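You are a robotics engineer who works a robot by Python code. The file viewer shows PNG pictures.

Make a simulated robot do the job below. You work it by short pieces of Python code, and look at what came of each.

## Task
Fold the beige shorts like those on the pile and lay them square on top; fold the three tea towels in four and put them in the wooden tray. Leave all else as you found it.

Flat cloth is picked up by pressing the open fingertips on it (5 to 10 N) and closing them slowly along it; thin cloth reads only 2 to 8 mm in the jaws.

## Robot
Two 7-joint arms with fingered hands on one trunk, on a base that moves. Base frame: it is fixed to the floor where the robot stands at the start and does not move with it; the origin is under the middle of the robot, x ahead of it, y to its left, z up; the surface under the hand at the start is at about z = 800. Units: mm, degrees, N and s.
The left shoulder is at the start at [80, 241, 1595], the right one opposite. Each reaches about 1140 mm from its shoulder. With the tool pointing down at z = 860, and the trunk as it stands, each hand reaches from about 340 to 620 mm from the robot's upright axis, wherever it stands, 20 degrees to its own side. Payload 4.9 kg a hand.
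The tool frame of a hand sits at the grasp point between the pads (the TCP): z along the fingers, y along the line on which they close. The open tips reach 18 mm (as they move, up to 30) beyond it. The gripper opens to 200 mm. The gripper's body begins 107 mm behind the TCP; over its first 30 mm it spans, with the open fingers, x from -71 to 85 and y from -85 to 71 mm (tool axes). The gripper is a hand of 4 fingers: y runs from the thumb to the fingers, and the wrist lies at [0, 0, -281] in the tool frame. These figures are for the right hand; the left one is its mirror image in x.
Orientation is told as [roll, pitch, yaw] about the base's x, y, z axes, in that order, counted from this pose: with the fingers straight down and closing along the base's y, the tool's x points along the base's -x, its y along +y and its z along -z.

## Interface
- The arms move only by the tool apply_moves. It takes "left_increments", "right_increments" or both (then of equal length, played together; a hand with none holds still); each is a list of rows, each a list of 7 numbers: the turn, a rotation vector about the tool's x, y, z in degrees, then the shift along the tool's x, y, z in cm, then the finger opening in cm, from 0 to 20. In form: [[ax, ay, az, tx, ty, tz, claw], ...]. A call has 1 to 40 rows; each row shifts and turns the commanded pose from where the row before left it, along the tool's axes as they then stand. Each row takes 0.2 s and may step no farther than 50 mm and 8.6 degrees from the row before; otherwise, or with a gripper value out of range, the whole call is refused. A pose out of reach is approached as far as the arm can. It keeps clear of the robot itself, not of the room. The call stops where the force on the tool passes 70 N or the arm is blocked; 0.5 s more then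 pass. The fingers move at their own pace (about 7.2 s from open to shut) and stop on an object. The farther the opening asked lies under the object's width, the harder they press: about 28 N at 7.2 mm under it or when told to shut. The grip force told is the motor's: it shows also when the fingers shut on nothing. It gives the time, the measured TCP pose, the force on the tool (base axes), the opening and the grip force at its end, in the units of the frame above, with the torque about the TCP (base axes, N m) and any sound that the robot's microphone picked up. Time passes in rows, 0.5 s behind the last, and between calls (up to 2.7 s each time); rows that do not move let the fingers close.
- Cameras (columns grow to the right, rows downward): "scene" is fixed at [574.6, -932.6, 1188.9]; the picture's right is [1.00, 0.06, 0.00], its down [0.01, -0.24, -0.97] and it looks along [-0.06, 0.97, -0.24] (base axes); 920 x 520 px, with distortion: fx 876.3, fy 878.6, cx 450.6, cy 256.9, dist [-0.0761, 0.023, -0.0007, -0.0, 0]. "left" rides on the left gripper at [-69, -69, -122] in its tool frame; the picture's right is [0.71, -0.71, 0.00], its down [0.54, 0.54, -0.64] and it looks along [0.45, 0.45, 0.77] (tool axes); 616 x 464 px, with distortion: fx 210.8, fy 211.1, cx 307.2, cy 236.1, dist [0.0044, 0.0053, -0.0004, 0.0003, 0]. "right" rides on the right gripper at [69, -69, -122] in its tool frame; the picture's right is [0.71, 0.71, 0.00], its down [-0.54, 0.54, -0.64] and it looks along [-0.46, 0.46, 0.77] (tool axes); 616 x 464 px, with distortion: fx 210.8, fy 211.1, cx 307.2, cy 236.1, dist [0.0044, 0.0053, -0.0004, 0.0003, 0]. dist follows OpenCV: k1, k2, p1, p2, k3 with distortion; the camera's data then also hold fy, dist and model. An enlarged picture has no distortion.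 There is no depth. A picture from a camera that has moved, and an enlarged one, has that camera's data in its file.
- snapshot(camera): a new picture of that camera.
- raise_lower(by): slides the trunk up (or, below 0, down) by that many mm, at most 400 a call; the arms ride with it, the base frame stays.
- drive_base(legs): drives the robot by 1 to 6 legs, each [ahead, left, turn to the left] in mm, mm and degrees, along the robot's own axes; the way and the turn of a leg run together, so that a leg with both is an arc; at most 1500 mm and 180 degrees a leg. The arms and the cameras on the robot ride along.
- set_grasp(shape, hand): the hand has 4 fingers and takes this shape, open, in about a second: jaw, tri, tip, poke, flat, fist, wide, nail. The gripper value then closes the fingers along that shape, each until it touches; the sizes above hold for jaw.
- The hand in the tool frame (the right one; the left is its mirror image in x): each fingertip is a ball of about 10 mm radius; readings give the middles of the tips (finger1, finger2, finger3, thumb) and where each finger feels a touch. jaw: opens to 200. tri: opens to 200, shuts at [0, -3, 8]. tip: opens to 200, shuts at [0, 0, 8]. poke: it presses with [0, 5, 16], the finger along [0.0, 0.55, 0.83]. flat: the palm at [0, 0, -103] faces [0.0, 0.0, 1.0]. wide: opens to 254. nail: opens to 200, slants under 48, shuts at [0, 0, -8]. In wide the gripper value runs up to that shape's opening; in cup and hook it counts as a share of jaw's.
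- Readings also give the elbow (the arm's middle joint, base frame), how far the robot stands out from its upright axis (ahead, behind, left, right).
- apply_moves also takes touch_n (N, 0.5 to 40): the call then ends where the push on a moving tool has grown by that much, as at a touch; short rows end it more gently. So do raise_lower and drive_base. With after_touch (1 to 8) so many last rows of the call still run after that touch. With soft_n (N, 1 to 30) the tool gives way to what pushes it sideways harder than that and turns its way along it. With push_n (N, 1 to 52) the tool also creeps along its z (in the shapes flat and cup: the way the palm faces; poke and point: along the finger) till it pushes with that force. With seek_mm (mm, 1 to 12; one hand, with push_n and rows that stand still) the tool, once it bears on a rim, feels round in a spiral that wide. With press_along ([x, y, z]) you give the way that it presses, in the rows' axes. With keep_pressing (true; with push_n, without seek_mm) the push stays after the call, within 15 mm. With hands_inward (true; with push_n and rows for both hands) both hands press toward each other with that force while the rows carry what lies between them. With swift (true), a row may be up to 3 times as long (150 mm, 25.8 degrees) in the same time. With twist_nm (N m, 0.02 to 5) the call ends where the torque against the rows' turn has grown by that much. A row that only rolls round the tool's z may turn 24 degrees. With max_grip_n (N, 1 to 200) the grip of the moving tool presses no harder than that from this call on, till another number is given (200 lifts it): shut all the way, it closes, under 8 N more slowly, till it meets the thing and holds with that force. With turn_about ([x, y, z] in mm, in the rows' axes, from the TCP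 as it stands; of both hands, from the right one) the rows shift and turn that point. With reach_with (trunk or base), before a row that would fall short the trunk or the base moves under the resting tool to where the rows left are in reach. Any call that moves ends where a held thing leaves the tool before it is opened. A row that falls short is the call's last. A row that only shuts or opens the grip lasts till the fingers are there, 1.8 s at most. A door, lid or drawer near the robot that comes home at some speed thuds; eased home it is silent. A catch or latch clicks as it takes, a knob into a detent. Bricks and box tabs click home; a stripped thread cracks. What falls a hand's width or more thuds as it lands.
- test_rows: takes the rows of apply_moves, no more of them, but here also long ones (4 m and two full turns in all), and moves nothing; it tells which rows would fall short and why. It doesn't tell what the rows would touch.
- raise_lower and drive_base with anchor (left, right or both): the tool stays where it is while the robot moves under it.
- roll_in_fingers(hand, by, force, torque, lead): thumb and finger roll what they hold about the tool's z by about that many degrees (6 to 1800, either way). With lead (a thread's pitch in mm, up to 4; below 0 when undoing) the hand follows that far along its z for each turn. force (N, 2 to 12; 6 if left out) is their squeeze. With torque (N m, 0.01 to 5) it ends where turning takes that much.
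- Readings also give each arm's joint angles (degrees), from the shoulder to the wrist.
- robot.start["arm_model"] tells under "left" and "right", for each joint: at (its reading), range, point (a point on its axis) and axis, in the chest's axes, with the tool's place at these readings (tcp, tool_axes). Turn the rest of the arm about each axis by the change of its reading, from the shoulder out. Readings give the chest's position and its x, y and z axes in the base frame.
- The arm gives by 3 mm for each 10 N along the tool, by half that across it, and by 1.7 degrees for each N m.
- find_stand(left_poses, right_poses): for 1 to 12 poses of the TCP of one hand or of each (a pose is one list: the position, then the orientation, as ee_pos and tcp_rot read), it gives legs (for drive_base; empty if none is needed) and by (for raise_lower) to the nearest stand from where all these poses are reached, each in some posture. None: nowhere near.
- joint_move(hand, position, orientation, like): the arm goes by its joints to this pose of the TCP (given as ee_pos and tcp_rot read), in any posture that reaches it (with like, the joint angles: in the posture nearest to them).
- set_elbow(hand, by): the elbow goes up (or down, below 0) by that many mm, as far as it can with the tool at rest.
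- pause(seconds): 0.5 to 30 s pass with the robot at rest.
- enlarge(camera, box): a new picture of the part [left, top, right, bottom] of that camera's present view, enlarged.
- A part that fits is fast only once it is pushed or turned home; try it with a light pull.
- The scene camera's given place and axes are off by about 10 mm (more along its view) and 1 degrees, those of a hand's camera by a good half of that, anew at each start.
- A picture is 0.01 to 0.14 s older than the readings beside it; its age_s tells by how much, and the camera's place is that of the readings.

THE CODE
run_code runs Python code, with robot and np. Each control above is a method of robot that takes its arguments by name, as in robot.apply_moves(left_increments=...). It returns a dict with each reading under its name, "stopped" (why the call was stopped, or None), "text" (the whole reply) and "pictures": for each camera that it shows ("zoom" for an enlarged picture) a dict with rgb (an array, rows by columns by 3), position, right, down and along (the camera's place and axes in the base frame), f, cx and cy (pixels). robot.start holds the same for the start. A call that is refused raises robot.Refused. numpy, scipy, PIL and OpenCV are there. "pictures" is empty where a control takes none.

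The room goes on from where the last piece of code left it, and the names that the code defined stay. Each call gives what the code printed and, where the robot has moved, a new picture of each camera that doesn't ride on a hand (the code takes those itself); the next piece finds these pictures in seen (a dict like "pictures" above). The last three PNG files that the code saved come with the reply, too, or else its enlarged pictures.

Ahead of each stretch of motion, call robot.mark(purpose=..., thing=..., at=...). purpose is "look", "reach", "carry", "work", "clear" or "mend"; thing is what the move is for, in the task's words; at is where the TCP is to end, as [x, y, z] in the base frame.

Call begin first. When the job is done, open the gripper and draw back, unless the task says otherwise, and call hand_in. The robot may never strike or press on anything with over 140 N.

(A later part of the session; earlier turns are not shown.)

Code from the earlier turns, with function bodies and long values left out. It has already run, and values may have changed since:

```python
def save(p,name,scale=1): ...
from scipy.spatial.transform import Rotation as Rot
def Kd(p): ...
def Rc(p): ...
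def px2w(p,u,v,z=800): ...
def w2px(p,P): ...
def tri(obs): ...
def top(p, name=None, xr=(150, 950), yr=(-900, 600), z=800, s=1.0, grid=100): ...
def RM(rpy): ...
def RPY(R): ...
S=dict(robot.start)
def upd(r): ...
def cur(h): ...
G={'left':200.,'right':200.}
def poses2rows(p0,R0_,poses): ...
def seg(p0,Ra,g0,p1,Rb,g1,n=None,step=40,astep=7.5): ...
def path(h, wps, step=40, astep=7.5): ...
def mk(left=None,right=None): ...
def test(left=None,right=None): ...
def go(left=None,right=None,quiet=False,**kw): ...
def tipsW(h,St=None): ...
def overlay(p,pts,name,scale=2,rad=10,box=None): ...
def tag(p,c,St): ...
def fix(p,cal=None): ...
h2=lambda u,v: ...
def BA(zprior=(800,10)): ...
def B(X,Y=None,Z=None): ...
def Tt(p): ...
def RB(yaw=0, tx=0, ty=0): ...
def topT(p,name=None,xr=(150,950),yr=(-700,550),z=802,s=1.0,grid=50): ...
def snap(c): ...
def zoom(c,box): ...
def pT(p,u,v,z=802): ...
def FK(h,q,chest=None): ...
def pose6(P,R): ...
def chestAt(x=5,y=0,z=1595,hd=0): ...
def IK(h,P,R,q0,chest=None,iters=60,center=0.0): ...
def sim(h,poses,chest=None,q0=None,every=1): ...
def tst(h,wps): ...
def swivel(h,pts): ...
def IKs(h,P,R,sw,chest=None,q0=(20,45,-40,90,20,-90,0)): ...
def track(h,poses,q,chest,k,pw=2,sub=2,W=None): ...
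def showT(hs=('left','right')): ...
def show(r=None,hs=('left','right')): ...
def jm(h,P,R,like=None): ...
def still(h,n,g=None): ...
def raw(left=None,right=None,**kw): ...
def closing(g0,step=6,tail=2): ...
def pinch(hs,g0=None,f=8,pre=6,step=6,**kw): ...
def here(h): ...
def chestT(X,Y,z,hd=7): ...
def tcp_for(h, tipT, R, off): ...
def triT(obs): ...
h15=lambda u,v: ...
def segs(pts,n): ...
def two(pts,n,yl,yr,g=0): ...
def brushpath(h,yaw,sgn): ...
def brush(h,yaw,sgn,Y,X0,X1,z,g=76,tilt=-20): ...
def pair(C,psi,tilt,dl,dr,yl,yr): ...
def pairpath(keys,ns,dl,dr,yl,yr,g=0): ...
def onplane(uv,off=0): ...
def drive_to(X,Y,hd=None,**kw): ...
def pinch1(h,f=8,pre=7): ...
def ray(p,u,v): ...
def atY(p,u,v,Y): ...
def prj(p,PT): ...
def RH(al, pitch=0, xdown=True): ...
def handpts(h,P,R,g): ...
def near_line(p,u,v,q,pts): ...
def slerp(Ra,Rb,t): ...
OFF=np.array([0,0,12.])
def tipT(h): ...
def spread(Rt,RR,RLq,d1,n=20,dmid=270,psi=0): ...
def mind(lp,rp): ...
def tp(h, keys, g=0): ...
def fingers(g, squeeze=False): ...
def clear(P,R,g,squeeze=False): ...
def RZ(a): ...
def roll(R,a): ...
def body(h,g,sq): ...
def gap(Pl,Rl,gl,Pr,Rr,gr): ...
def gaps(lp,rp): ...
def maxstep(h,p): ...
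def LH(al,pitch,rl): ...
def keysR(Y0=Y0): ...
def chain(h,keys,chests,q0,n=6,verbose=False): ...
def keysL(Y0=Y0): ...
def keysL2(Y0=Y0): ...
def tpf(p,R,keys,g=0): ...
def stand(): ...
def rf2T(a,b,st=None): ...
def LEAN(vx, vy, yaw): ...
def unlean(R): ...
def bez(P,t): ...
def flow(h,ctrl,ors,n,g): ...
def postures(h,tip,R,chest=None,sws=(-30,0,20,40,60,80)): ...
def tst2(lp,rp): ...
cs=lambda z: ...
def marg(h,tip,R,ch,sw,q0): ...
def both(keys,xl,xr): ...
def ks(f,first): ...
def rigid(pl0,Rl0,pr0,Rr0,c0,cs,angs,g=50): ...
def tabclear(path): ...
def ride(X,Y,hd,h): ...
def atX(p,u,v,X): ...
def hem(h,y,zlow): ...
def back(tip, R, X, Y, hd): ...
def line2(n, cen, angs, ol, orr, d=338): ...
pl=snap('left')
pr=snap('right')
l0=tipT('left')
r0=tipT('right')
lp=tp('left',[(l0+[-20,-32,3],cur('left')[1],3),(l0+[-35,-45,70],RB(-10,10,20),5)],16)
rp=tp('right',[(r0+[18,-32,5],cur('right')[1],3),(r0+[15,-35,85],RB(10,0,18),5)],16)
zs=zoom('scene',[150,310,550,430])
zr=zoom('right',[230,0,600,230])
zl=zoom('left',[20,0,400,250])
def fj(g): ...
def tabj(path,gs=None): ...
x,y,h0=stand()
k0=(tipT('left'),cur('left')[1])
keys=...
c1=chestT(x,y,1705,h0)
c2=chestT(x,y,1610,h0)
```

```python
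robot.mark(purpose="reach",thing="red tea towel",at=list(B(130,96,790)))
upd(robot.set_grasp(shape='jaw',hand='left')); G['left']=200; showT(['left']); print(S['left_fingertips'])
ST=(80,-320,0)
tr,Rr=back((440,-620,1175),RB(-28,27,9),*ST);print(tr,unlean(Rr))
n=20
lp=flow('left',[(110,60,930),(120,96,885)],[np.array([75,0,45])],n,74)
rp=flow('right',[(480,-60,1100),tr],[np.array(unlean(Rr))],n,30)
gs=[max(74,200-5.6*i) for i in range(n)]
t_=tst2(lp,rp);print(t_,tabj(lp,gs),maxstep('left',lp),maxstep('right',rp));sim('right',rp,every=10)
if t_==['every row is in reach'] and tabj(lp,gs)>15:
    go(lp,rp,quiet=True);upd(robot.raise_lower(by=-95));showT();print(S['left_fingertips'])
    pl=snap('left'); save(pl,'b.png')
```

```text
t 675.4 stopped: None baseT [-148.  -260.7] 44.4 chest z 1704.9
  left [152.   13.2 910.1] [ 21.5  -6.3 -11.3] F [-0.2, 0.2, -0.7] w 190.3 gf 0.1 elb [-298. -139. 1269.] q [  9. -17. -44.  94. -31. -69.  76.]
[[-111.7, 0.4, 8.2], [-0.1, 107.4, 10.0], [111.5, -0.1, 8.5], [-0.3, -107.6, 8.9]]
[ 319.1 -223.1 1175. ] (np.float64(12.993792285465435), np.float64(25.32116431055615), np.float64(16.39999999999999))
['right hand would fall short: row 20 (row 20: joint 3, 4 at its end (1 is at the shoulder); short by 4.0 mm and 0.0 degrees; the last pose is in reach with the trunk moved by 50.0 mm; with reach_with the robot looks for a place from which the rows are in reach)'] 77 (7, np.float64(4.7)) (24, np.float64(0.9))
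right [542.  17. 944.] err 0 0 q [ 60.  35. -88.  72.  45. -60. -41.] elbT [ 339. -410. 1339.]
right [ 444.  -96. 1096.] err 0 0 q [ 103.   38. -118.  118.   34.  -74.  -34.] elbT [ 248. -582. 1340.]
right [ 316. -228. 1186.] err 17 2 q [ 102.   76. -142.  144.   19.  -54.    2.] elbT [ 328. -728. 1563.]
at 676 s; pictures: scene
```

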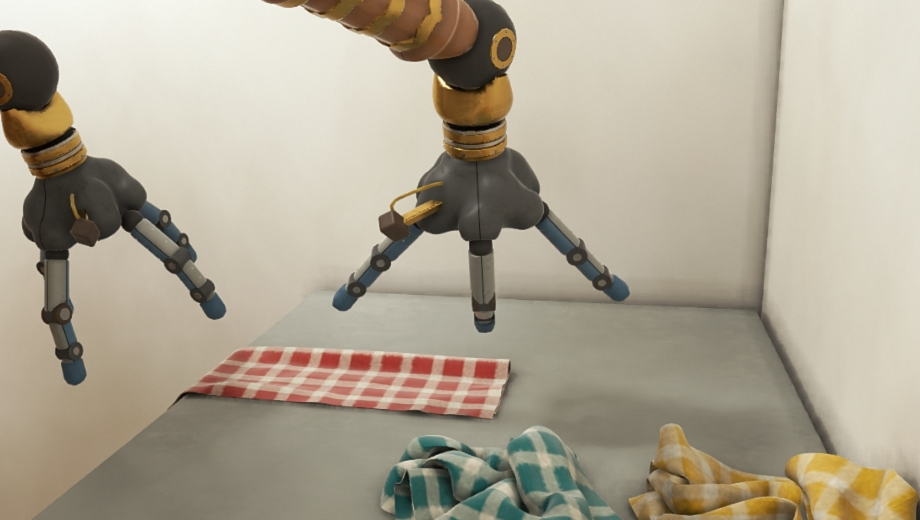

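```python
tr,Rr=back((500,-720,1105),RB(-10,15,10),*ST);print(tr,unlean(Rr))
rp=flow('right',[(520,-80,1060),tr],[np.array(unlean(Rr))],n,30)
t_=tst2(lp,rp);print(t_,maxstep('right',rp));sim('right',rp,every=10)
if t_==['every row is in reach']:
    go(lp,rp,quiet=True);upd(robot.raise_lower(by=-95));showT();print(S['left_fingertips'])
    pl=snap('left'); save(pl,'b.png')
```

```text
[ 431.9 -252.6 1105. ] (np.float64(3.720456789358412), np.float64(17.63967690402859), np.float64(34.4))
['every row is in reach'] (20, np.float64(1.3))
right [547.  15. 940.] err 0 0 q [ 59.  36. -88.  71.  46. -60. -42.] elbT [ 343. -407. 1342.]
right [ 499. -114. 1055.] err 0 0 q [  93.   40. -108.  105.   43.  -73.  -49.] elbT [ 294. -564. 1355.]
right [ 431. -256. 1116.] err 0 0 q [ 104.   70. -130.  126.   48.  -55.  -43.] elbT [ 319. -718. 1529.]
t 682.3 stopped: None baseT [-148.  -260.6] 44.4 chest z 1609.9
  left [107.6  95.6 792.7] [-69.5 -43.   75.6] F [0.2, -1.5, -2.5] w 73.5 gf 0.0 elb [-381.  141. 1216.] q [-96. -34.  23.  67.  44.  40. 120.]
  right [ 431.1 -257.  1022.9] [ 12.6 -13.   33.1] F [-2.0, 0.3, 0.3] w 30.4 gf 0.0 elb [ 352. -710. 1473.] q [  99.   76. -133.  126.   47.  -50.  -37.]
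[[-45.7, 0.4, 7.4], [0.8, 46.7, 7.8], [46.9, 0.3, 7.8], [-0.3, -45.6, 7.9]]
at 682 s; pictures: scene, b.png
```

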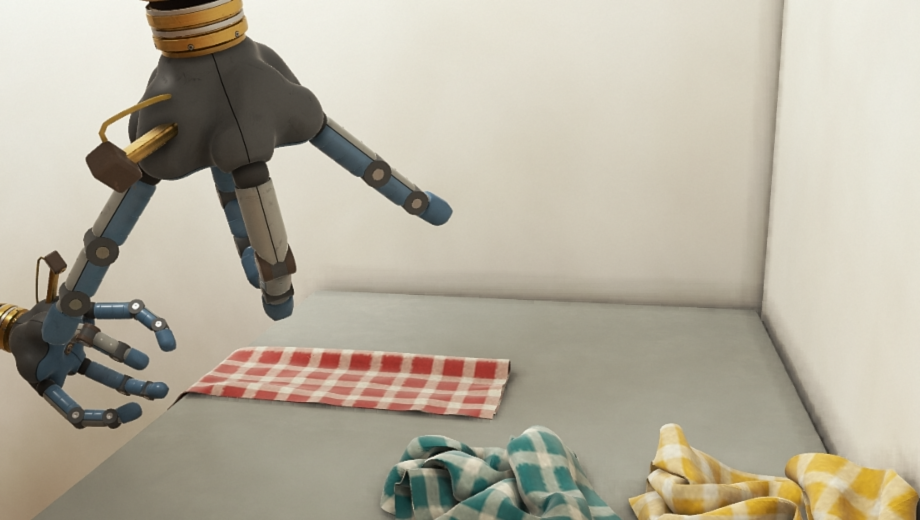

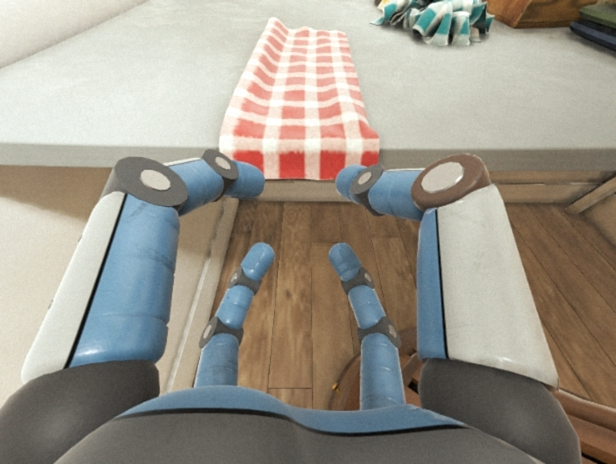

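```python
zl=zoom('left',[200,100,400,230]); save(zl,'a.png')
zs=zoom('scene',[150,370,230,425]); save(zs,'b.png')
for uv in [(221,150),(378,140)]: print(pT(pl,*uv,803).round())
for X in (175,185,195): print(X,atX(pl,300,179,X).round(),atX(pl,378,166,X).round())
print(pT(pl,150,145,800).round(),pT(pl,450,145,800).round())
```

```text
[188. 170. 803.]
[206.  24. 803.]
175 [175.  98. 781.] [175.  28. 797.]
185 [185.  99. 773.] [185.  24. 790.]
195 [195.  99. 764.] [195.  20. 782.]
[199. 240. 800.] [203. -45. 800.]
at 682 s; pictures: a.png, b.png
```

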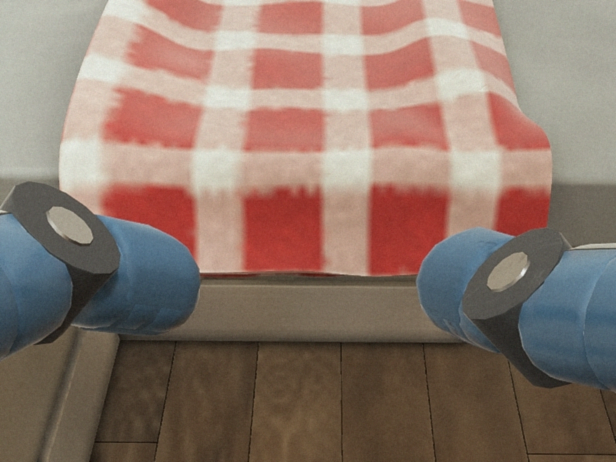

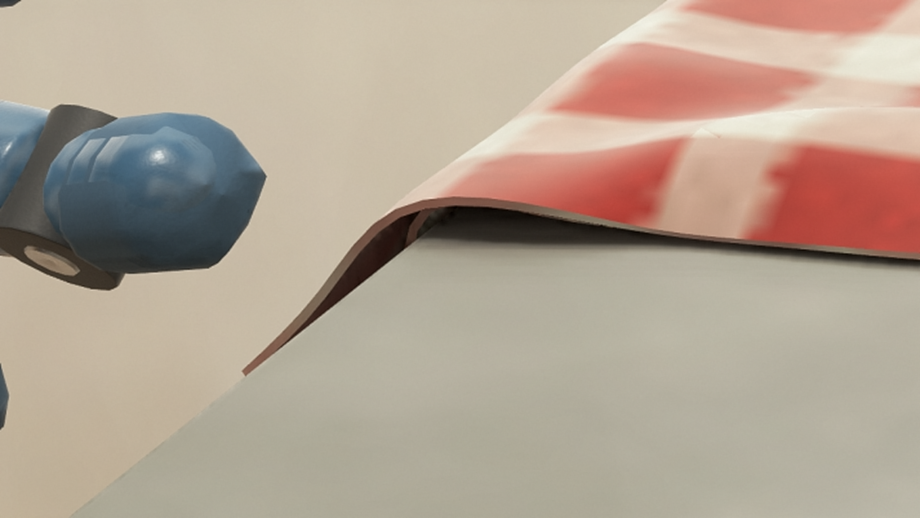

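```python
QQ=RB(45,75)
def endgrab(y,xe=202):
    d=xe-202
    return tp('left',[((175+d,y,786),QQ,3,90),((221+d,y,786),QQ,3,90),((221+d,y,786),QQ,1,90),((212+d,y,794),QQ,2,82),((202+d,y,802),QQ,2,70),((199+d,y,804),QQ,4,48),((196+d,y,806),QQ,4,25),((192+d,y,807),QQ,2,12),((192+d,y,807),QQ,2,0)])
lp=endgrab(96)
print(tst2(lp,None))
robot.mark(purpose="reach",thing="red tea towel",at=list(B(192,96,807)))
go(lp,None,quiet=True);showT(['left']);print(S['left_fingertips'])
pl=snap('left'); save(pl,'b.png'); zs=zoom('scene',[140,340,260,420]); save(zs,'a.png')
```

```text
['every row is in reach']
t 686.3 stopped: stopped in row 16 (left hand): the held thing left the tool; the commanded pose is now the measured one baseT [-148.1 -260.8] 44.4 chest z 1608.9
  left [188.1  93.6 800.2] [-67.7 -42.9  74.2] F [-4.5, -6.7, -14.4] w 33.9 gf 27.9 elb [-359.   85. 1189.] q [-87. -25.  32.  67.  19.  27. 134.]
[[-4.6, 0.0, -5.4], [6.5, 14.9, 2.6], [26.1, 14.4, 7.7], [0.0, -12.1, -0.9]]
at 687 s; pictures: scene, b.png, a.png
```

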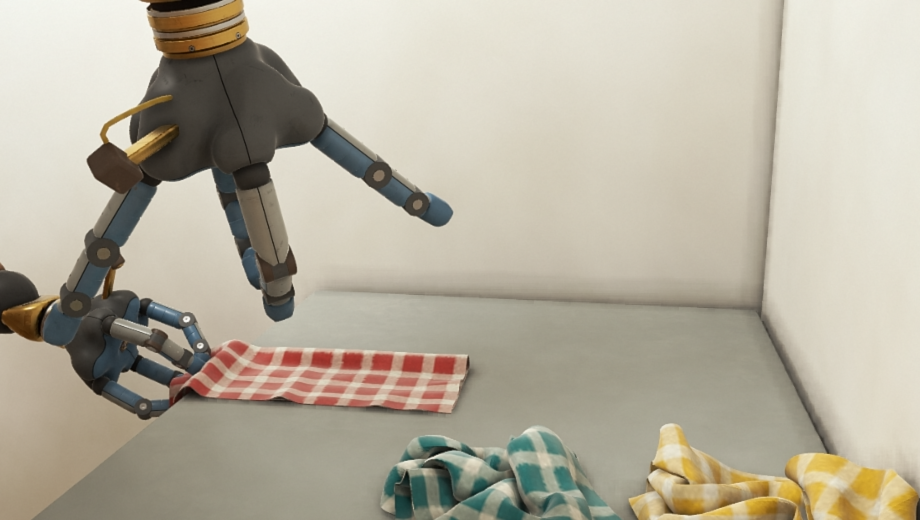

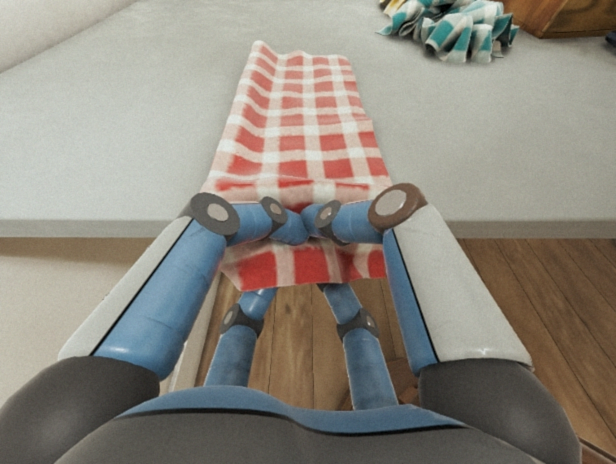

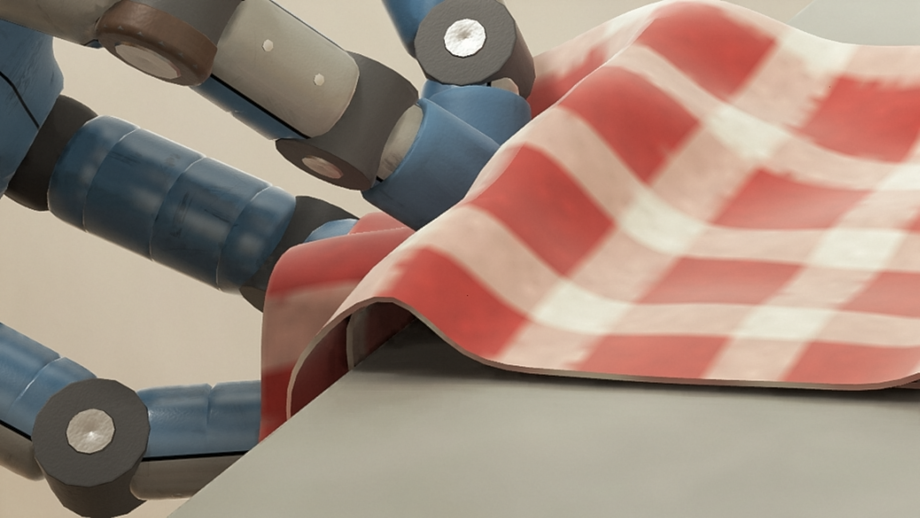

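```python
P,R=cur('left')
for t in S['left_fingertips']: print(Tt(P+R@np.array(t)).round())
print(S.get('left_touch'),G)
zl=zoom('left',[190,150,410,330]); save(zl,'a.png')
pr=snap('right'); save(pr,'c.png')
```

```text
[184.  97. 805.]
[186. 100. 785.]
[187.  85. 771.]
[190.  85. 809.]
[None, None, [24.1, 10.6, 19.3], None] {'left': 0, 'right': 30}
at 687 s; pictures: a.png, c.png
```

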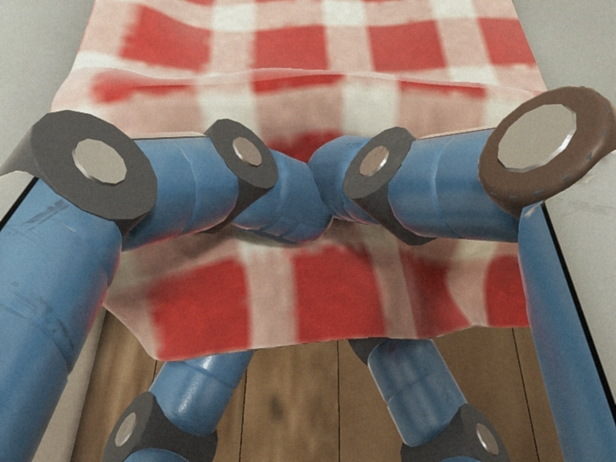

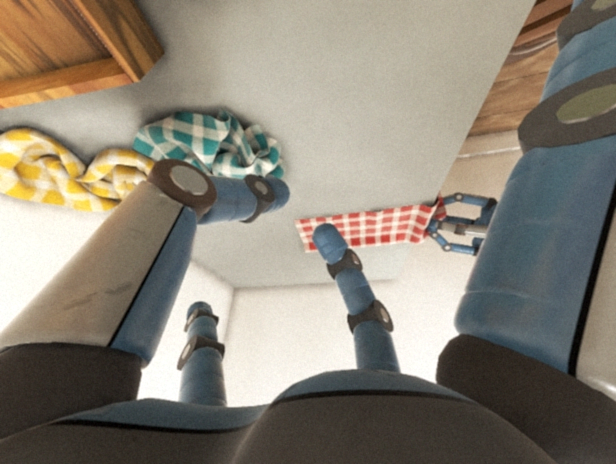

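```python
robot.mark(purpose="mend",thing="red tea towel",at=list(B(190,96,850)))
l0=tipT('left');print(l0)
lp=tp('left',[(l0+[-14,1,0],QQ,2),(l0+[-12,2,50],QQ,4)])
go(lp,None,quiet=True);showT(['left']);print(S['left_fingertips'])
zl=zoom('left',[160,100,460,330]); save(zl,'b.png'); zs=zoom('scene',[110,300,290,430]); save(zs,'a.png')
```

```text
[199.6  93.6 796.9]
t 688.4 stopped: None baseT [-148.1 -260.7] 44.4 chest z 1608.8
  left [174.6  98.5 852.1] [-69.9 -43.2  76.2] F [-0.3, -1.1, -2.7] w 22.9 gf 12.9 elb [-404.   91. 1204.] q [-81. -30.  28.  79.  21.  23. 132.]
[[-7.9, -2.5, -0.1], [3.6, 14.3, 3.5], [13.1, 2.1, 4.9], [-0.2, -15.4, 4.4]]
at 689 s; pictures: scene, b.png, a.png
```

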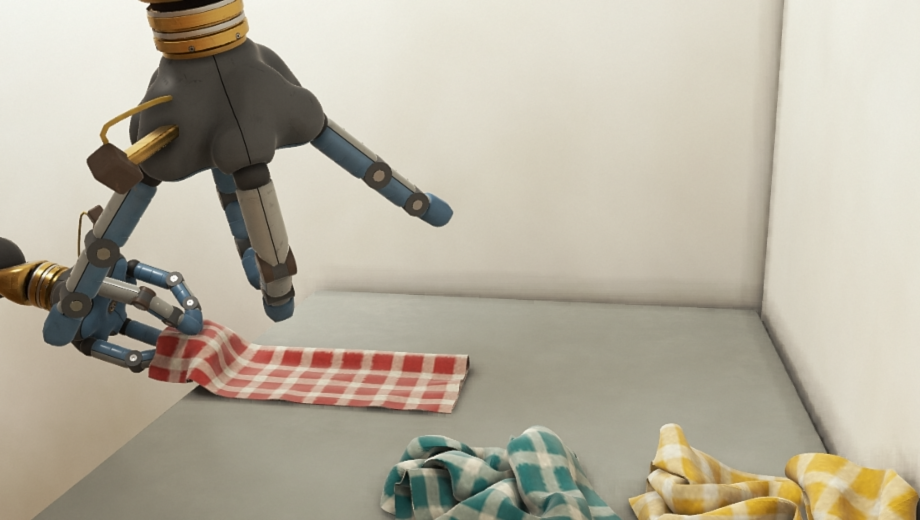

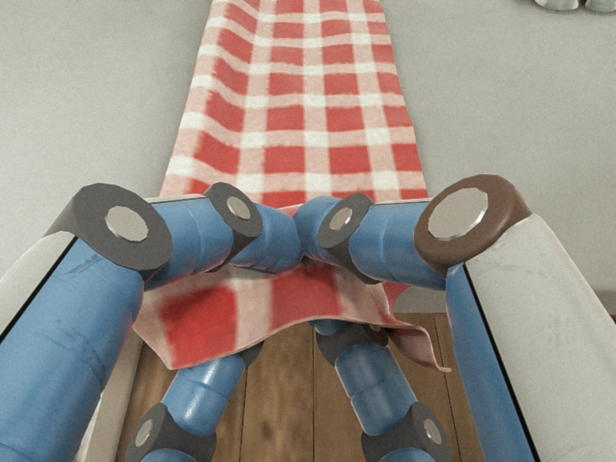

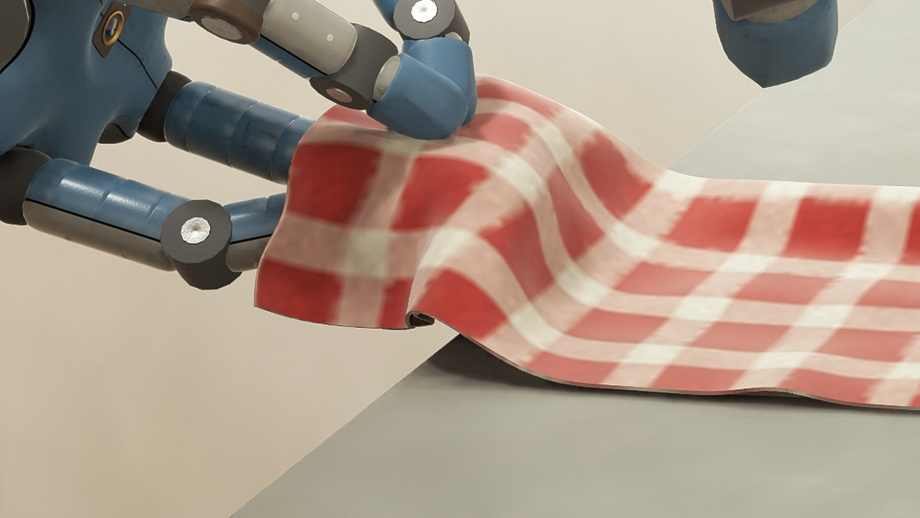

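```python
lp=flow('left',[(230,96,950),(320,96,1120),(340,96,1245)],[np.array([45,0,45])],18,0)
t_=tst2(lp,None);print(t_,maxstep('left',lp));sim('left',lp,every=6)
if t_==['every row is in reach']:
    robot.mark(purpose="carry",thing="red tea towel",at=list(B(340,96,1245)))
    go(lp,None,quiet=True);showT(['left']);print(S['left_fingertips'])
    pl=snap('left'); save(pl,'b.png'); pr=snap('right'); save(pr,'c.png')
```

```text
['every row is in reach'] (26, np.float64(1.7))
left [182.  98. 870.] err 0 0 q [-80. -31.  28.  83.  21.  17. 131.] elbT [-411.   91. 1207.]
left [241.  97. 997.] err 0 0 q [-73. -29.  32. 109.  21. -21. 129.] elbT [-417.   69. 1202.]
left [ 300.   96. 1140.] err 0 0 q [-77. -14.  47. 125.  19. -62. 126.] elbT [-311.   28. 1168.]
left [ 332.   96. 1253.] err 0 0 q [-74.  14.  54. 129.   8. -96. 111.] elbT [-130.  -75. 1181.]
t 693.2 stopped: None baseT [-148.  -260.6] 44.4 chest z 1609.0
  left [ 332.1   95.7 1253. ] [-35.4 -29.8  54.8] F [1.7, -2.5, -0.9] w 14.5 gf 12.6 elb [-136.  -66. 1178.] q [-73.  12.  52. 130.   9. -96. 113.]
[[-7.8, -2.1, 2.4], [3.2, 13.1, 6.0], [13.0, 2.6, 6.0], [0.3, -14.5, 6.4]]
at 693 s; pictures: scene, b.png, c.png
```

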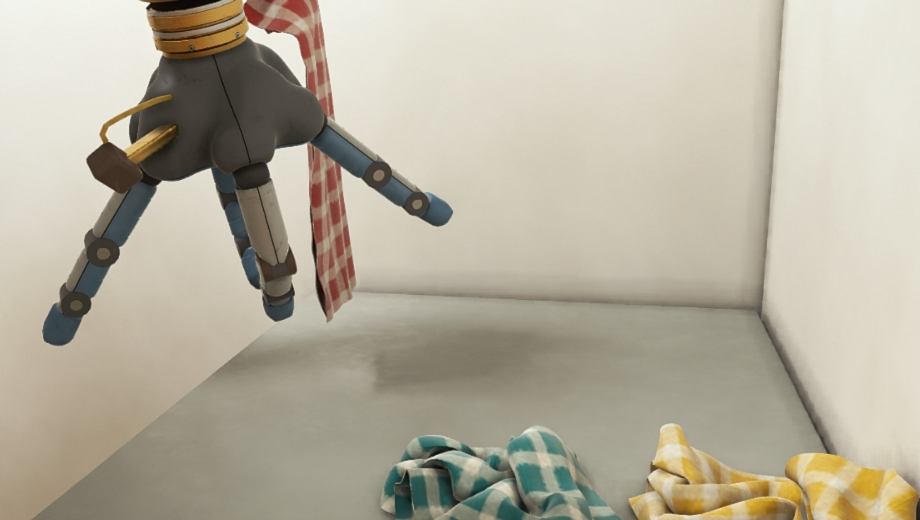

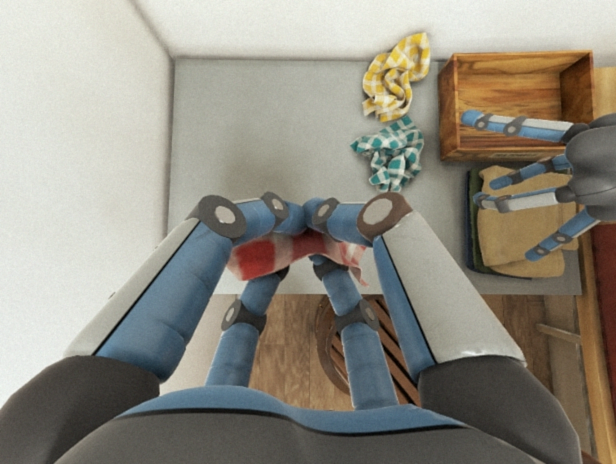

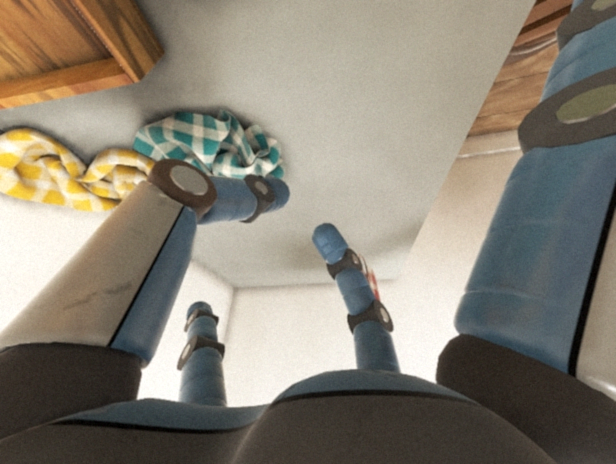

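```python
robot.mark(purpose="carry",thing="red tea towel",at=list(B(700,-420,1245)))
drive_to(*ST); print(tipT('left'),unlean(cur('left')[1]),S['left_fingertips'])
pl=snap('left'); save(pl,'b.png'); pr=snap('right'); save(pr,'c.png')
```

```text
t 696.6 stopped: None baseT [  80.3 -319.8] 0.2 chest z 1609.0
  left [ 677.  -400.4 1252.5] [-35.3 -29.9  10.3] F [-0.4, 0.3, -1.3] w 14.4 gf 12.4 elb [ 229. -188. 1178.] q [-73.  12.  52. 130.   9. -96. 113.]
  right [ 501.  -721.8 1022. ] [ 12.6 -12.9 -11.3] F [-1.6, -0.1, 0.1] w 30.4 gf 0.1 elb [ 126. -989. 1472.] q [  99.   76. -133.  127.   47.  -50.  -37.]
[ 683.1 -406.3 1244. ] (np.float64(32.043995346726525), np.float64(-31.54780175817418), np.float64(0.5878079396373879)) [[-7.8, -2.1, 2.4], [3.2, 13.1, 6.0], [12.7, 1.9, 5.7], [0.3, -14.5, 6.4]]
at 697 s; pictures: scene, b.png, c.png
```

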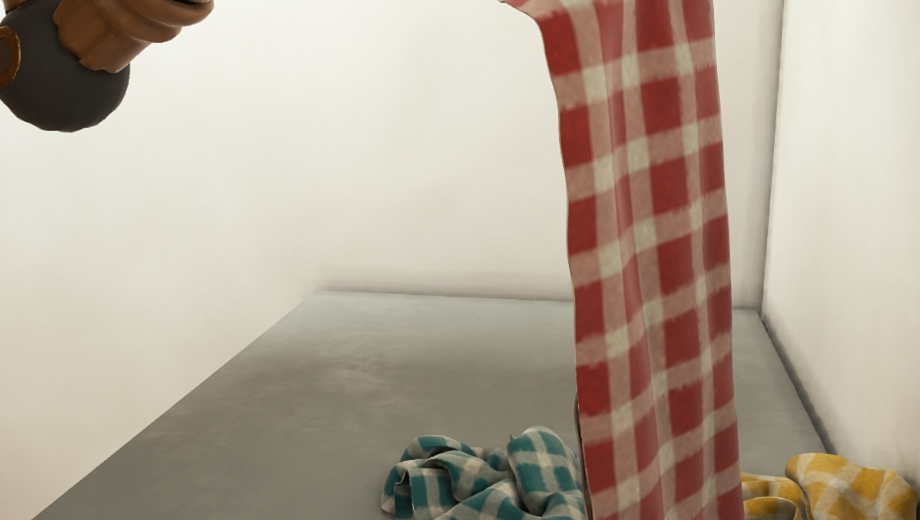

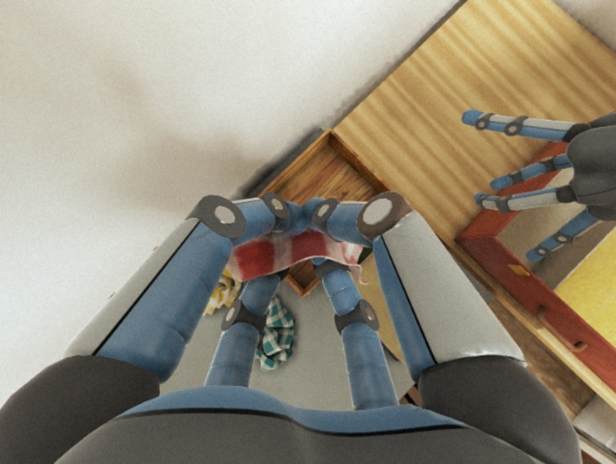

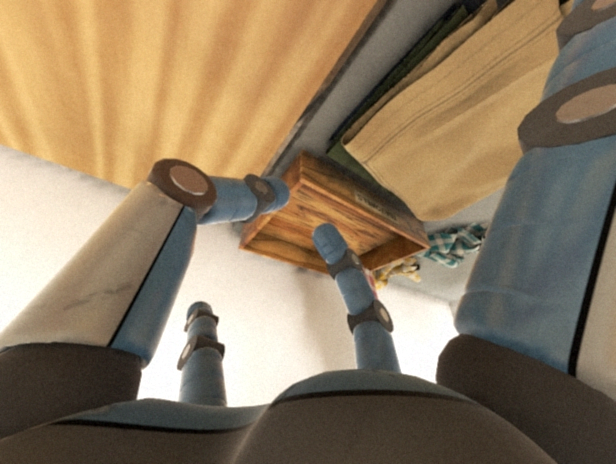

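```python
n=10
lp=flow('left',[(718,-398,1180)],[np.array([0,-35,-45])],n,0)
rp=flow('right',[(485,-640,1075)],[np.array([42,16,-25])],n,90)
t_=tst2(lp,rp);print(t_,maxstep('left',lp),maxstep('right',rp),min(gaps(lp,rp)));sim('left',lp,every=9);sim('right',rp,every=9)
if t_==['every row is in reach']:
    robot.mark(purpose="carry",thing="red tea towel",at=list(B(718,-398,1180)))
    go(lp,rp,quiet=True);showT();print(S['left_fingertips'])
    pl=snap('left'); save(pl,'b.png'); pr=snap('right'); save(pr,'c.png')
```

```text
['right hand would fall short: row 9, 10 (row 9: joint 1, 3 at its end (1 is at the shoulder); short by 10.0 mm and 3.0 degrees; another posture of the arm reaches the last pose; with reach_with the robot looks for a place from which the rows are in reach)'] (8, np.float64(4.7)) (10, np.float64(3.1)) 225
left [ 681. -399. 1246.] err 0 0 q [-70.  15.  51. 127.  10. -99. 106.] elbT [ 239. -206. 1185.]
left [ 718. -391. 1190.] err 0 0 q [ -24.   24.   11.  102.   32. -113.   74.] elbT [ 362. -163. 1217.]
right [ 499. -714. 1028.] err 0 0 q [ 101.   75. -133.  128.   44.  -49.  -35.] elbT [ 109. -988. 1462.]
right [ 477. -643. 1083.] err 22 4 q [ 105.   79. -145.  139.    4.  -34.    8.] elbT [  74. -991. 1489.]
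at 700 s; pictures: scene
```

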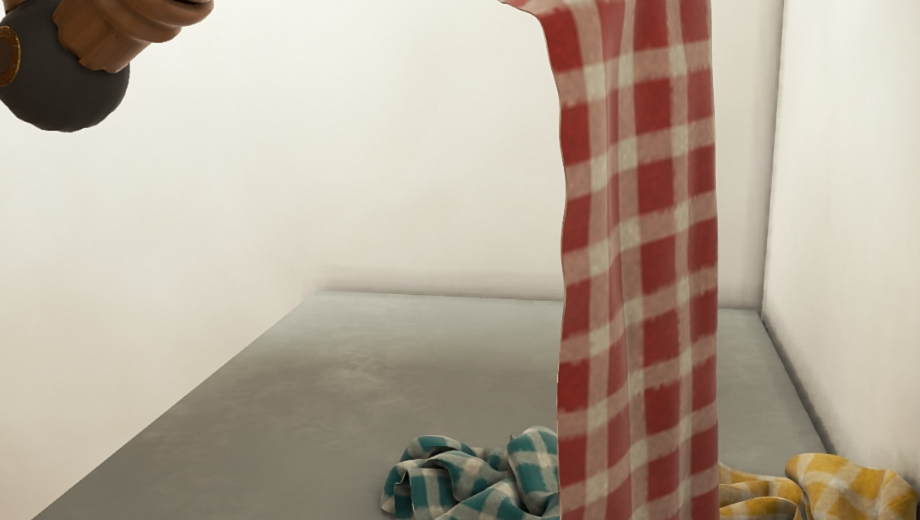

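```python
def campx(h,tip,R,pts):
    P=B(tip)-R@OFF;s=1 if h=='right' else -1
    c=P+R@np.array([69*s,-69,-122.]);ri=R@np.array([.71,.71*s,0]);dn=R@np.array([-.54*s,.54,-.64]);al=R@np.array([-.46*s,.46,.77])
    d=np.array([B(p) for p in pts])-c
    return np.round(np.stack([307+211*(d@ri)/(d@al),236+211*(d@dn)/(d@al)],1)).astype(int).tolist(),Tt(c).round()
pts=[(646,-425,812),(790,-425,812),(646,-620,812),(790,-620,812)]
for tip,o in [((540,-670,1070),(40,20,-15)),((540,-650,1100),(38,18,-25)),((520,-640,1050),(42,18,-20)),((560,-700,1090),(35,30,0)),((540,-600,1080),(40,10,-35))]:
    R=RB(o[2],o[0],o[1]);rp=flow('right',[tip],[np.array(o)],10,120)
    q=S['right_joint angles'];w=0
    for a in rp: q,e,ea,_=IK('right',a[0],a[1],q);w=max(w,e)
    print(tip,o,campx('right',tip,R,pts),round(w),q.round(),gap(B(718,-640,955)-RB(-45,0,-20)@OFF,RB(-45,0,-20),0,rp[-1][0],rp[-1][1],120))
```

```text
(540, -670, 1070) (40, 20, -15) ([[399, 110], [349, 144], [309, 60], [275, 116]], array([ 396., -748., 1097.])) 0 [ 105.   78. -141.  131.   12.  -24.   -8.] 69
(540, -650, 1100) (38, 18, -25) ([[390, 84], [348, 132], [288, 50], [269, 115]], array([ 390., -711., 1134.])) 0 [ 105.   77. -138.  137.   18.  -33.   -2.] 75
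(520, -640, 1050) (42, 18, -20) ([[388, 112], [343, 147], [287, 72], [264, 125]], array([ 370., -707., 1074.])) 12 [ 104.   75. -144.  133.    4.  -30.    2.] 84
(560, -700, 1090) (35, 30, 0) ([[382, 110], [329, 135], [317, 42], [263, 93]], array([ 440., -812., 1113.])) 0 [  99.   86. -137.  124.   68.   -9.  -63.] 58
(540, -600, 1080) (40, 10, -35) ([[392, 77], [356, 133], [271, 59], [269, 125]], array([ 382., -633., 1117.])) 0 [ 105.   65. -142.  140.    3.  -52.   10.] 74
at 700 s; pictures: none, as the robot has not moved
```

```python
n=10
lp=flow('left',[(718,-396,1180)],[np.array([0,-42,-45])],n,0)
rp=flow('right',[(548,-650,1100)],[np.array([36,17,-25])],n,90)
t_=tst2(lp,rp);print(t_)
if t_==['every row is in reach']:
    robot.mark(purpose="carry",thing="red tea towel",at=list(B(718,-396,1180)))
    go(lp,rp,quiet=True);showT();print(S['left_fingertips'])
```

```text
['every row is in reach']
t 703.3 stopped: None baseT [  80.3 -319.7] 0.2 chest z 1609.0
  left [ 718.6 -385.9 1189.3] [-32.3 -28.1 -36.6] F [0.4, 0.4, -2.0] w 13.0 gf 12.6 elb [ 341. -213. 1220.] q [ -43.   26.   40.  103.   28. -116.   64.]
  right [ 540.8 -652.2 1109.5] [ 32.7 -24.2 -32. ] F [-3.0, 1.4, 0.4] w 89.8 gf 0.1 elb [  79. -982. 1469.] q [ 105.   76. -135.  138.   25.  -38.   -8.]
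[[-7.8, -2.1, 2.4], [2.9, 12.9, 6.3], [13.5, 2.6, 7.1], [-0.2, -14.1, 7.1]]
at 703 s; pictures: scene
```

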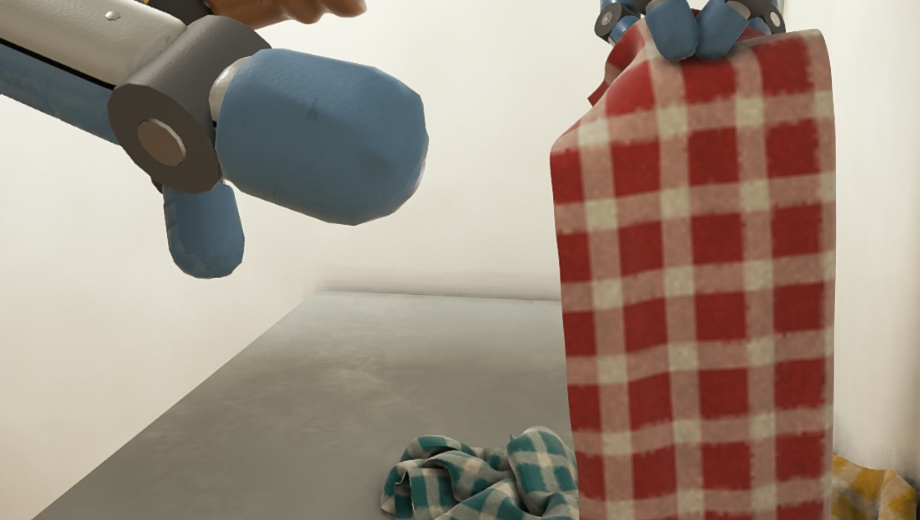

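```python
pl=snap('left'); save(pl,'b.png'); pr=snap('right'); save(pr,'c.png'); ps=snap('scene'); save(ps,'a.png')
```

```text
at 705 s; pictures: b.png, c.png, a.png
```

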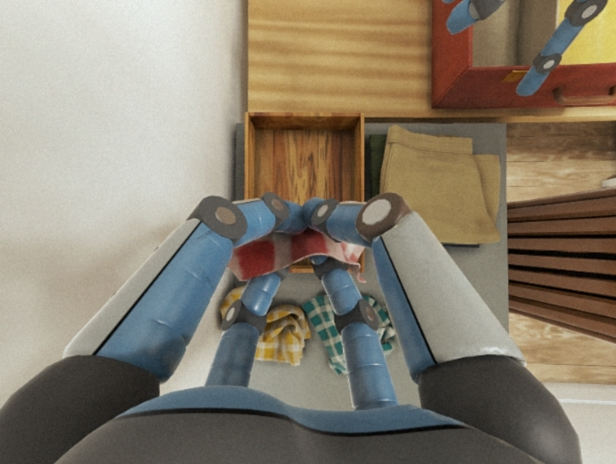

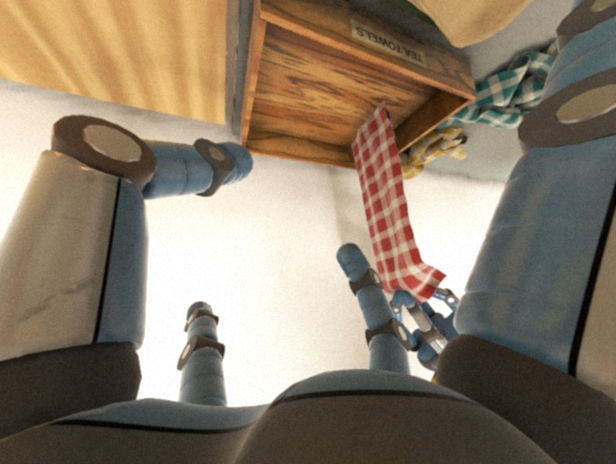

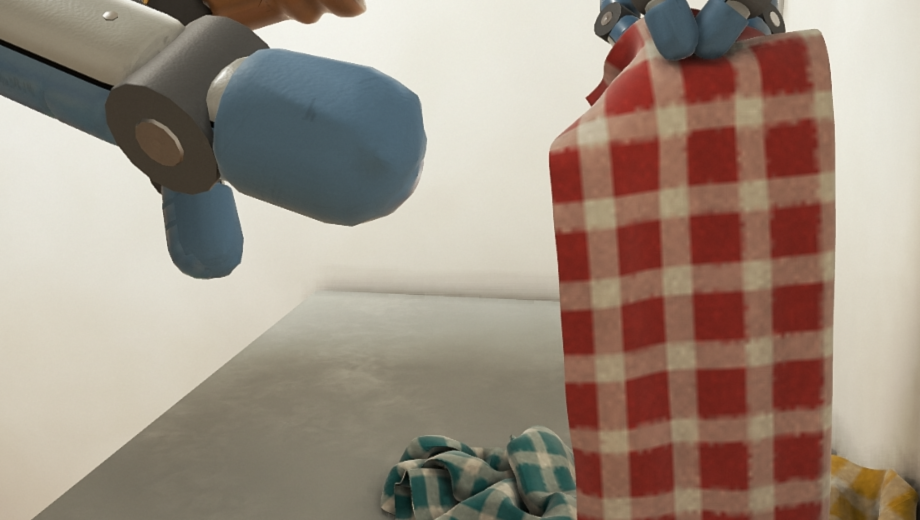

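```python
print('left edge',atY(ps,575,515,-415).round(),'right edge',atY(ps,831,515,-415).round())
print('near',near_line(pr,384,103,ps,[(565,330),(575,515),(590,800),(600,1000)]),'far',near_line(pr,352,147,ps,[(833,300),(831,515),(826,800),(822,1000)]))
for X in (645,655): print(atX(pr,384,103,X).round())
for X in (785,795): print(atX(pr,352,147,X).round())
print('rim',pT(pl,247,114,870).round(),pT(pl,364,114,870).round(),pT(pr,260,0,870).round(),pT(pr,244,150,870).round(),pT(pr,476,97,870).round())
zr=zoom('right',[320,70,470,320]); save(zr,'c.png')
```

```text
left edge [ 666. -415.  945.] right edge [ 796. -415.  956.]
near (np.float64(0.6664758150261287), array([ 676., -419.,  830.])) far (np.float64(1.180557418733973), array([ 810., -403.,  835.]))
[ 645. -448.  862.]
[ 655. -438.  851.]
[ 785. -422.  857.]
[ 795. -414.  850.]
rim [ 852. -669.  870.] [ 585. -671.  870.] [ 577. -670.  870.] [ 844. -662.  870.] [ 585. -312.  870.]
at 705 s; pictures: c.png
```

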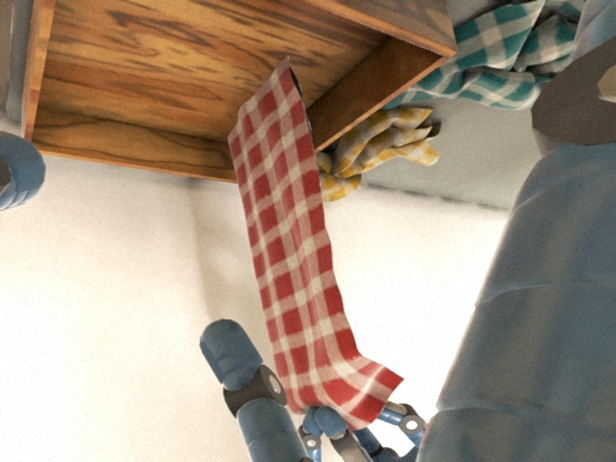

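```python
def TR(ty,yaw=-45): return RB(yaw,0,-ty)
lp=tp('left',[((705,-399,1158),TR(42,-48),3),((703,-440,1121),TR(38,-48),3),((703,-632,955),TR(25,-47),12)])
t_=tst2(lp,None);P,R=cur('right');print(t_,min(gap(a[0],a[1],0,P,R,90) for a in lp))
if t_==['every row is in reach']:
    robot.mark(purpose="work",thing="red tea towel",at=list(B(703,-632,955)))
    go(lp,None,quiet=True);showT(['left']);print(S['left_fingertips'])
    pl=snap('left'); save(pl,'b.png'); zr=zoom('right',[200,0,480,210]); save(zr,'c.png')
```

```text
['every row is in reach'] 65
t 708.6 stopped: None baseT [  80.3 -319.7] 0.2 chest z 1609.0
  left [ 702.7 -628.9  967. ] [-17.8 -18.2 -44.3] F [0.0, -1.0, -0.2] w 12.8 gf 16.4 elb [ 345. -292. 1258.] q [-53.  34.  27.  60.   8. -78.  70.]
[[-6.4, -2.4, 3.1], [4.1, 13.3, 5.6], [13.0, 2.9, 6.6], [0.2, -12.5, 6.1]]
at 709 s; pictures: scene, b.png, c.png
```

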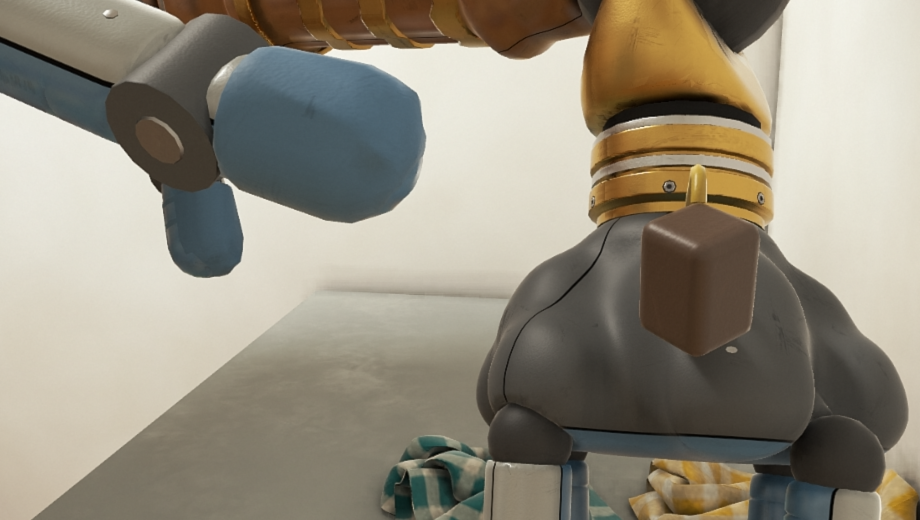

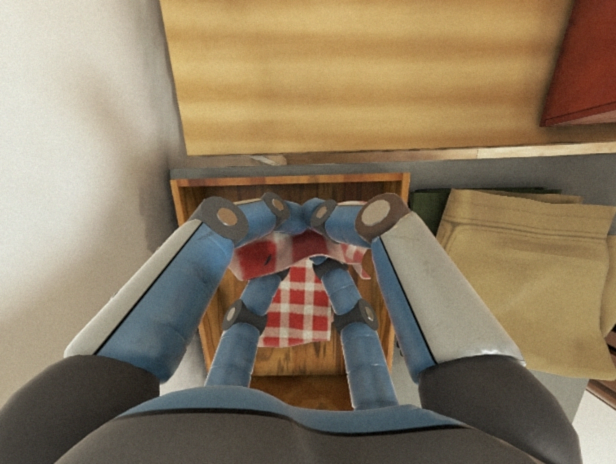

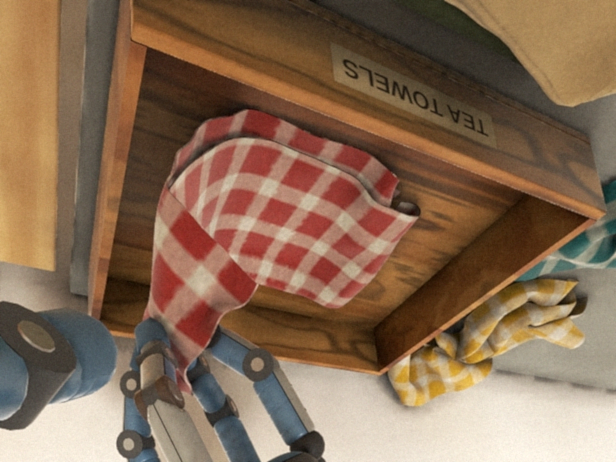

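```python
zl=zoom('left',[230,240,390,370]); save(zl,'a.png')
topT(zr,'c.png',xr=(570,870),yr=(-690,-300),z=814,s=2.2)
print(pT(pl,258,347,814).round(),pT(pl,330,340,814).round())
print(pT(zr,418,215,816).round(),pT(zr,340,307,816).round(),pT(zr,400,180,812).round())
```

```text
[ 792. -389.  814.] [ 668. -401.  814.]
[ 677. -400.  816.] [ 813. -392.  816.] [ 656. -438.  812.]
at 709 s; pictures: a.png, c.png
```

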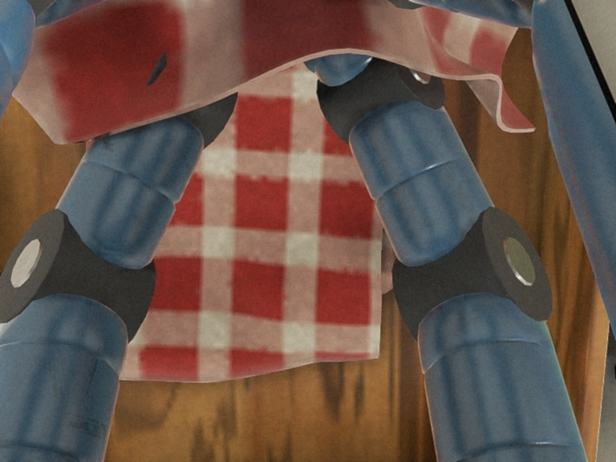

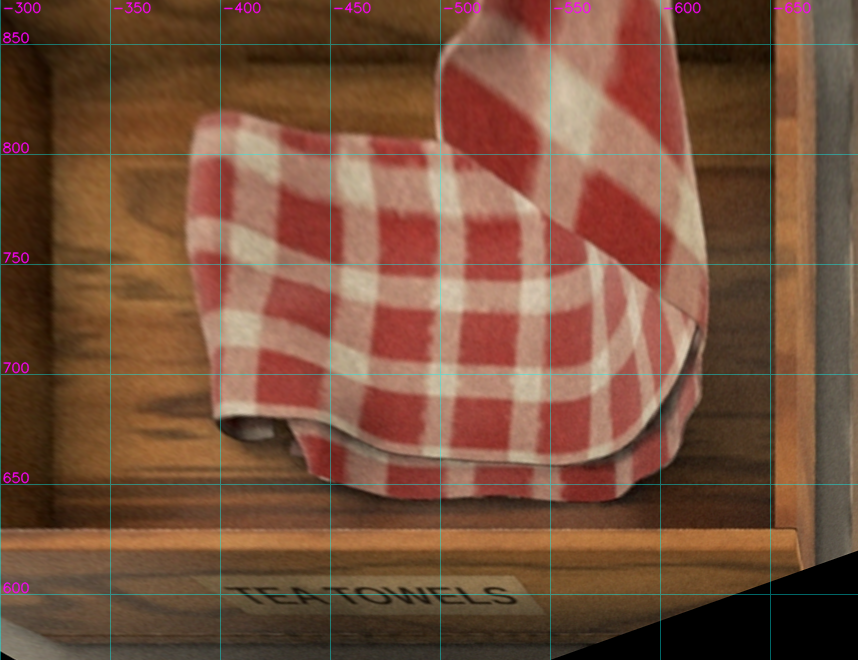

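```python
z2=zoom('right',[345,55,415,125]); save(z2,'a.png')
z3=zoom('left',[300,290,370,360]); save(z3,'b.png')
```

```text
at 709 s; pictures: a.png, b.png
```

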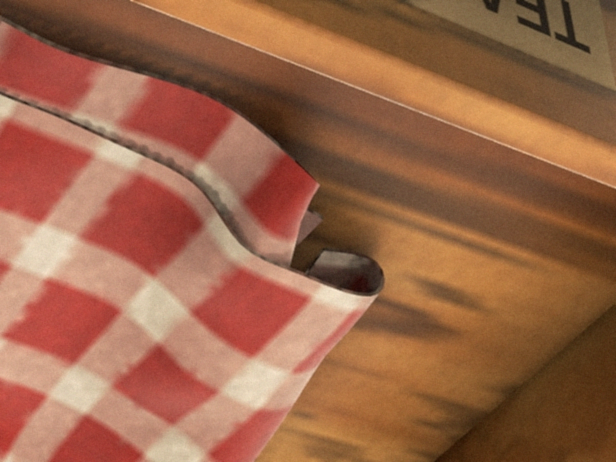

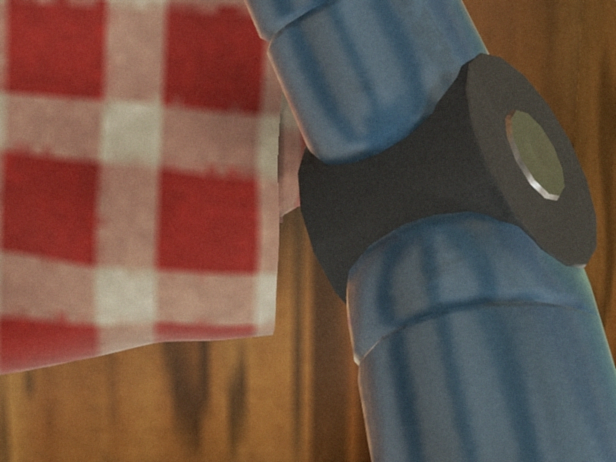

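```python
lp=tp('left',[((703,-520,1080),TR(35,-48),6),((703,-410,1170),TR(43,-50),6),((703,-362,1175),TR(44,-50),3)])
t_=tst2(lp,None);print(t_)
if t_==['every row is in reach']:
    robot.mark(purpose="mend",thing="red tea towel",at=list(B(703,-362,1175)))
    go(lp,None,quiet=True);showT(['left']);print(S['left_fingertips'])
```

```text
['every row is in reach']
t 712.7 stopped: None baseT [  80.2 -319.6] 0.2 chest z 1608.9
  left [ 702.  -353.6 1184.6] [-31.9 -32.  -40.4] F [0.9, -2.3, -2.4] w 13.2 gf 12.4 elb [ 327. -177. 1203.] q [ -38.   21.   36.  106.   36. -115.   61.]
[[-8.4, -2.9, 4.0], [3.5, 13.0, 6.2], [12.9, 1.8, 7.0], [0.3, -13.5, 6.6]]
at 713 s; pictures: scene
```

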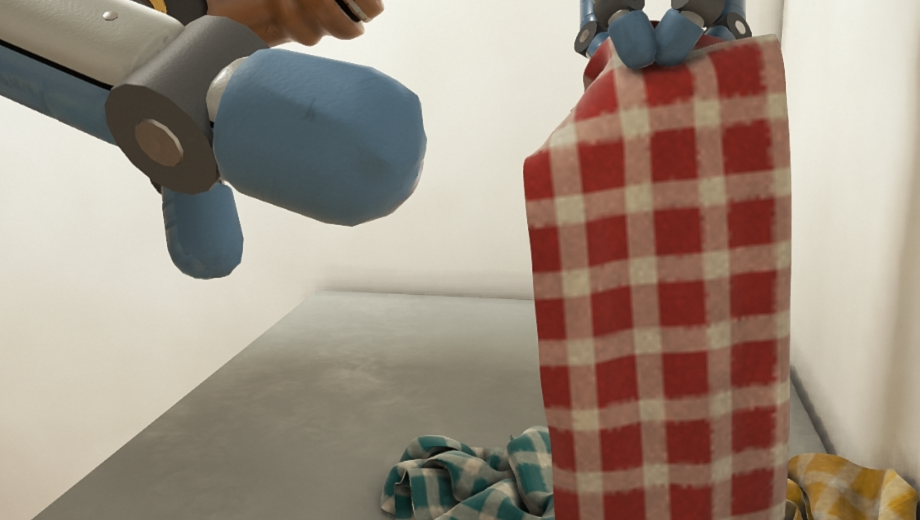

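```python
zr=zoom('right',[330,70,470,200]); save(zr,'c.png'); ps=snap('scene'); save(ps,'a.png')
```

```text
at 714 s; pictures: c.png, a.png
```

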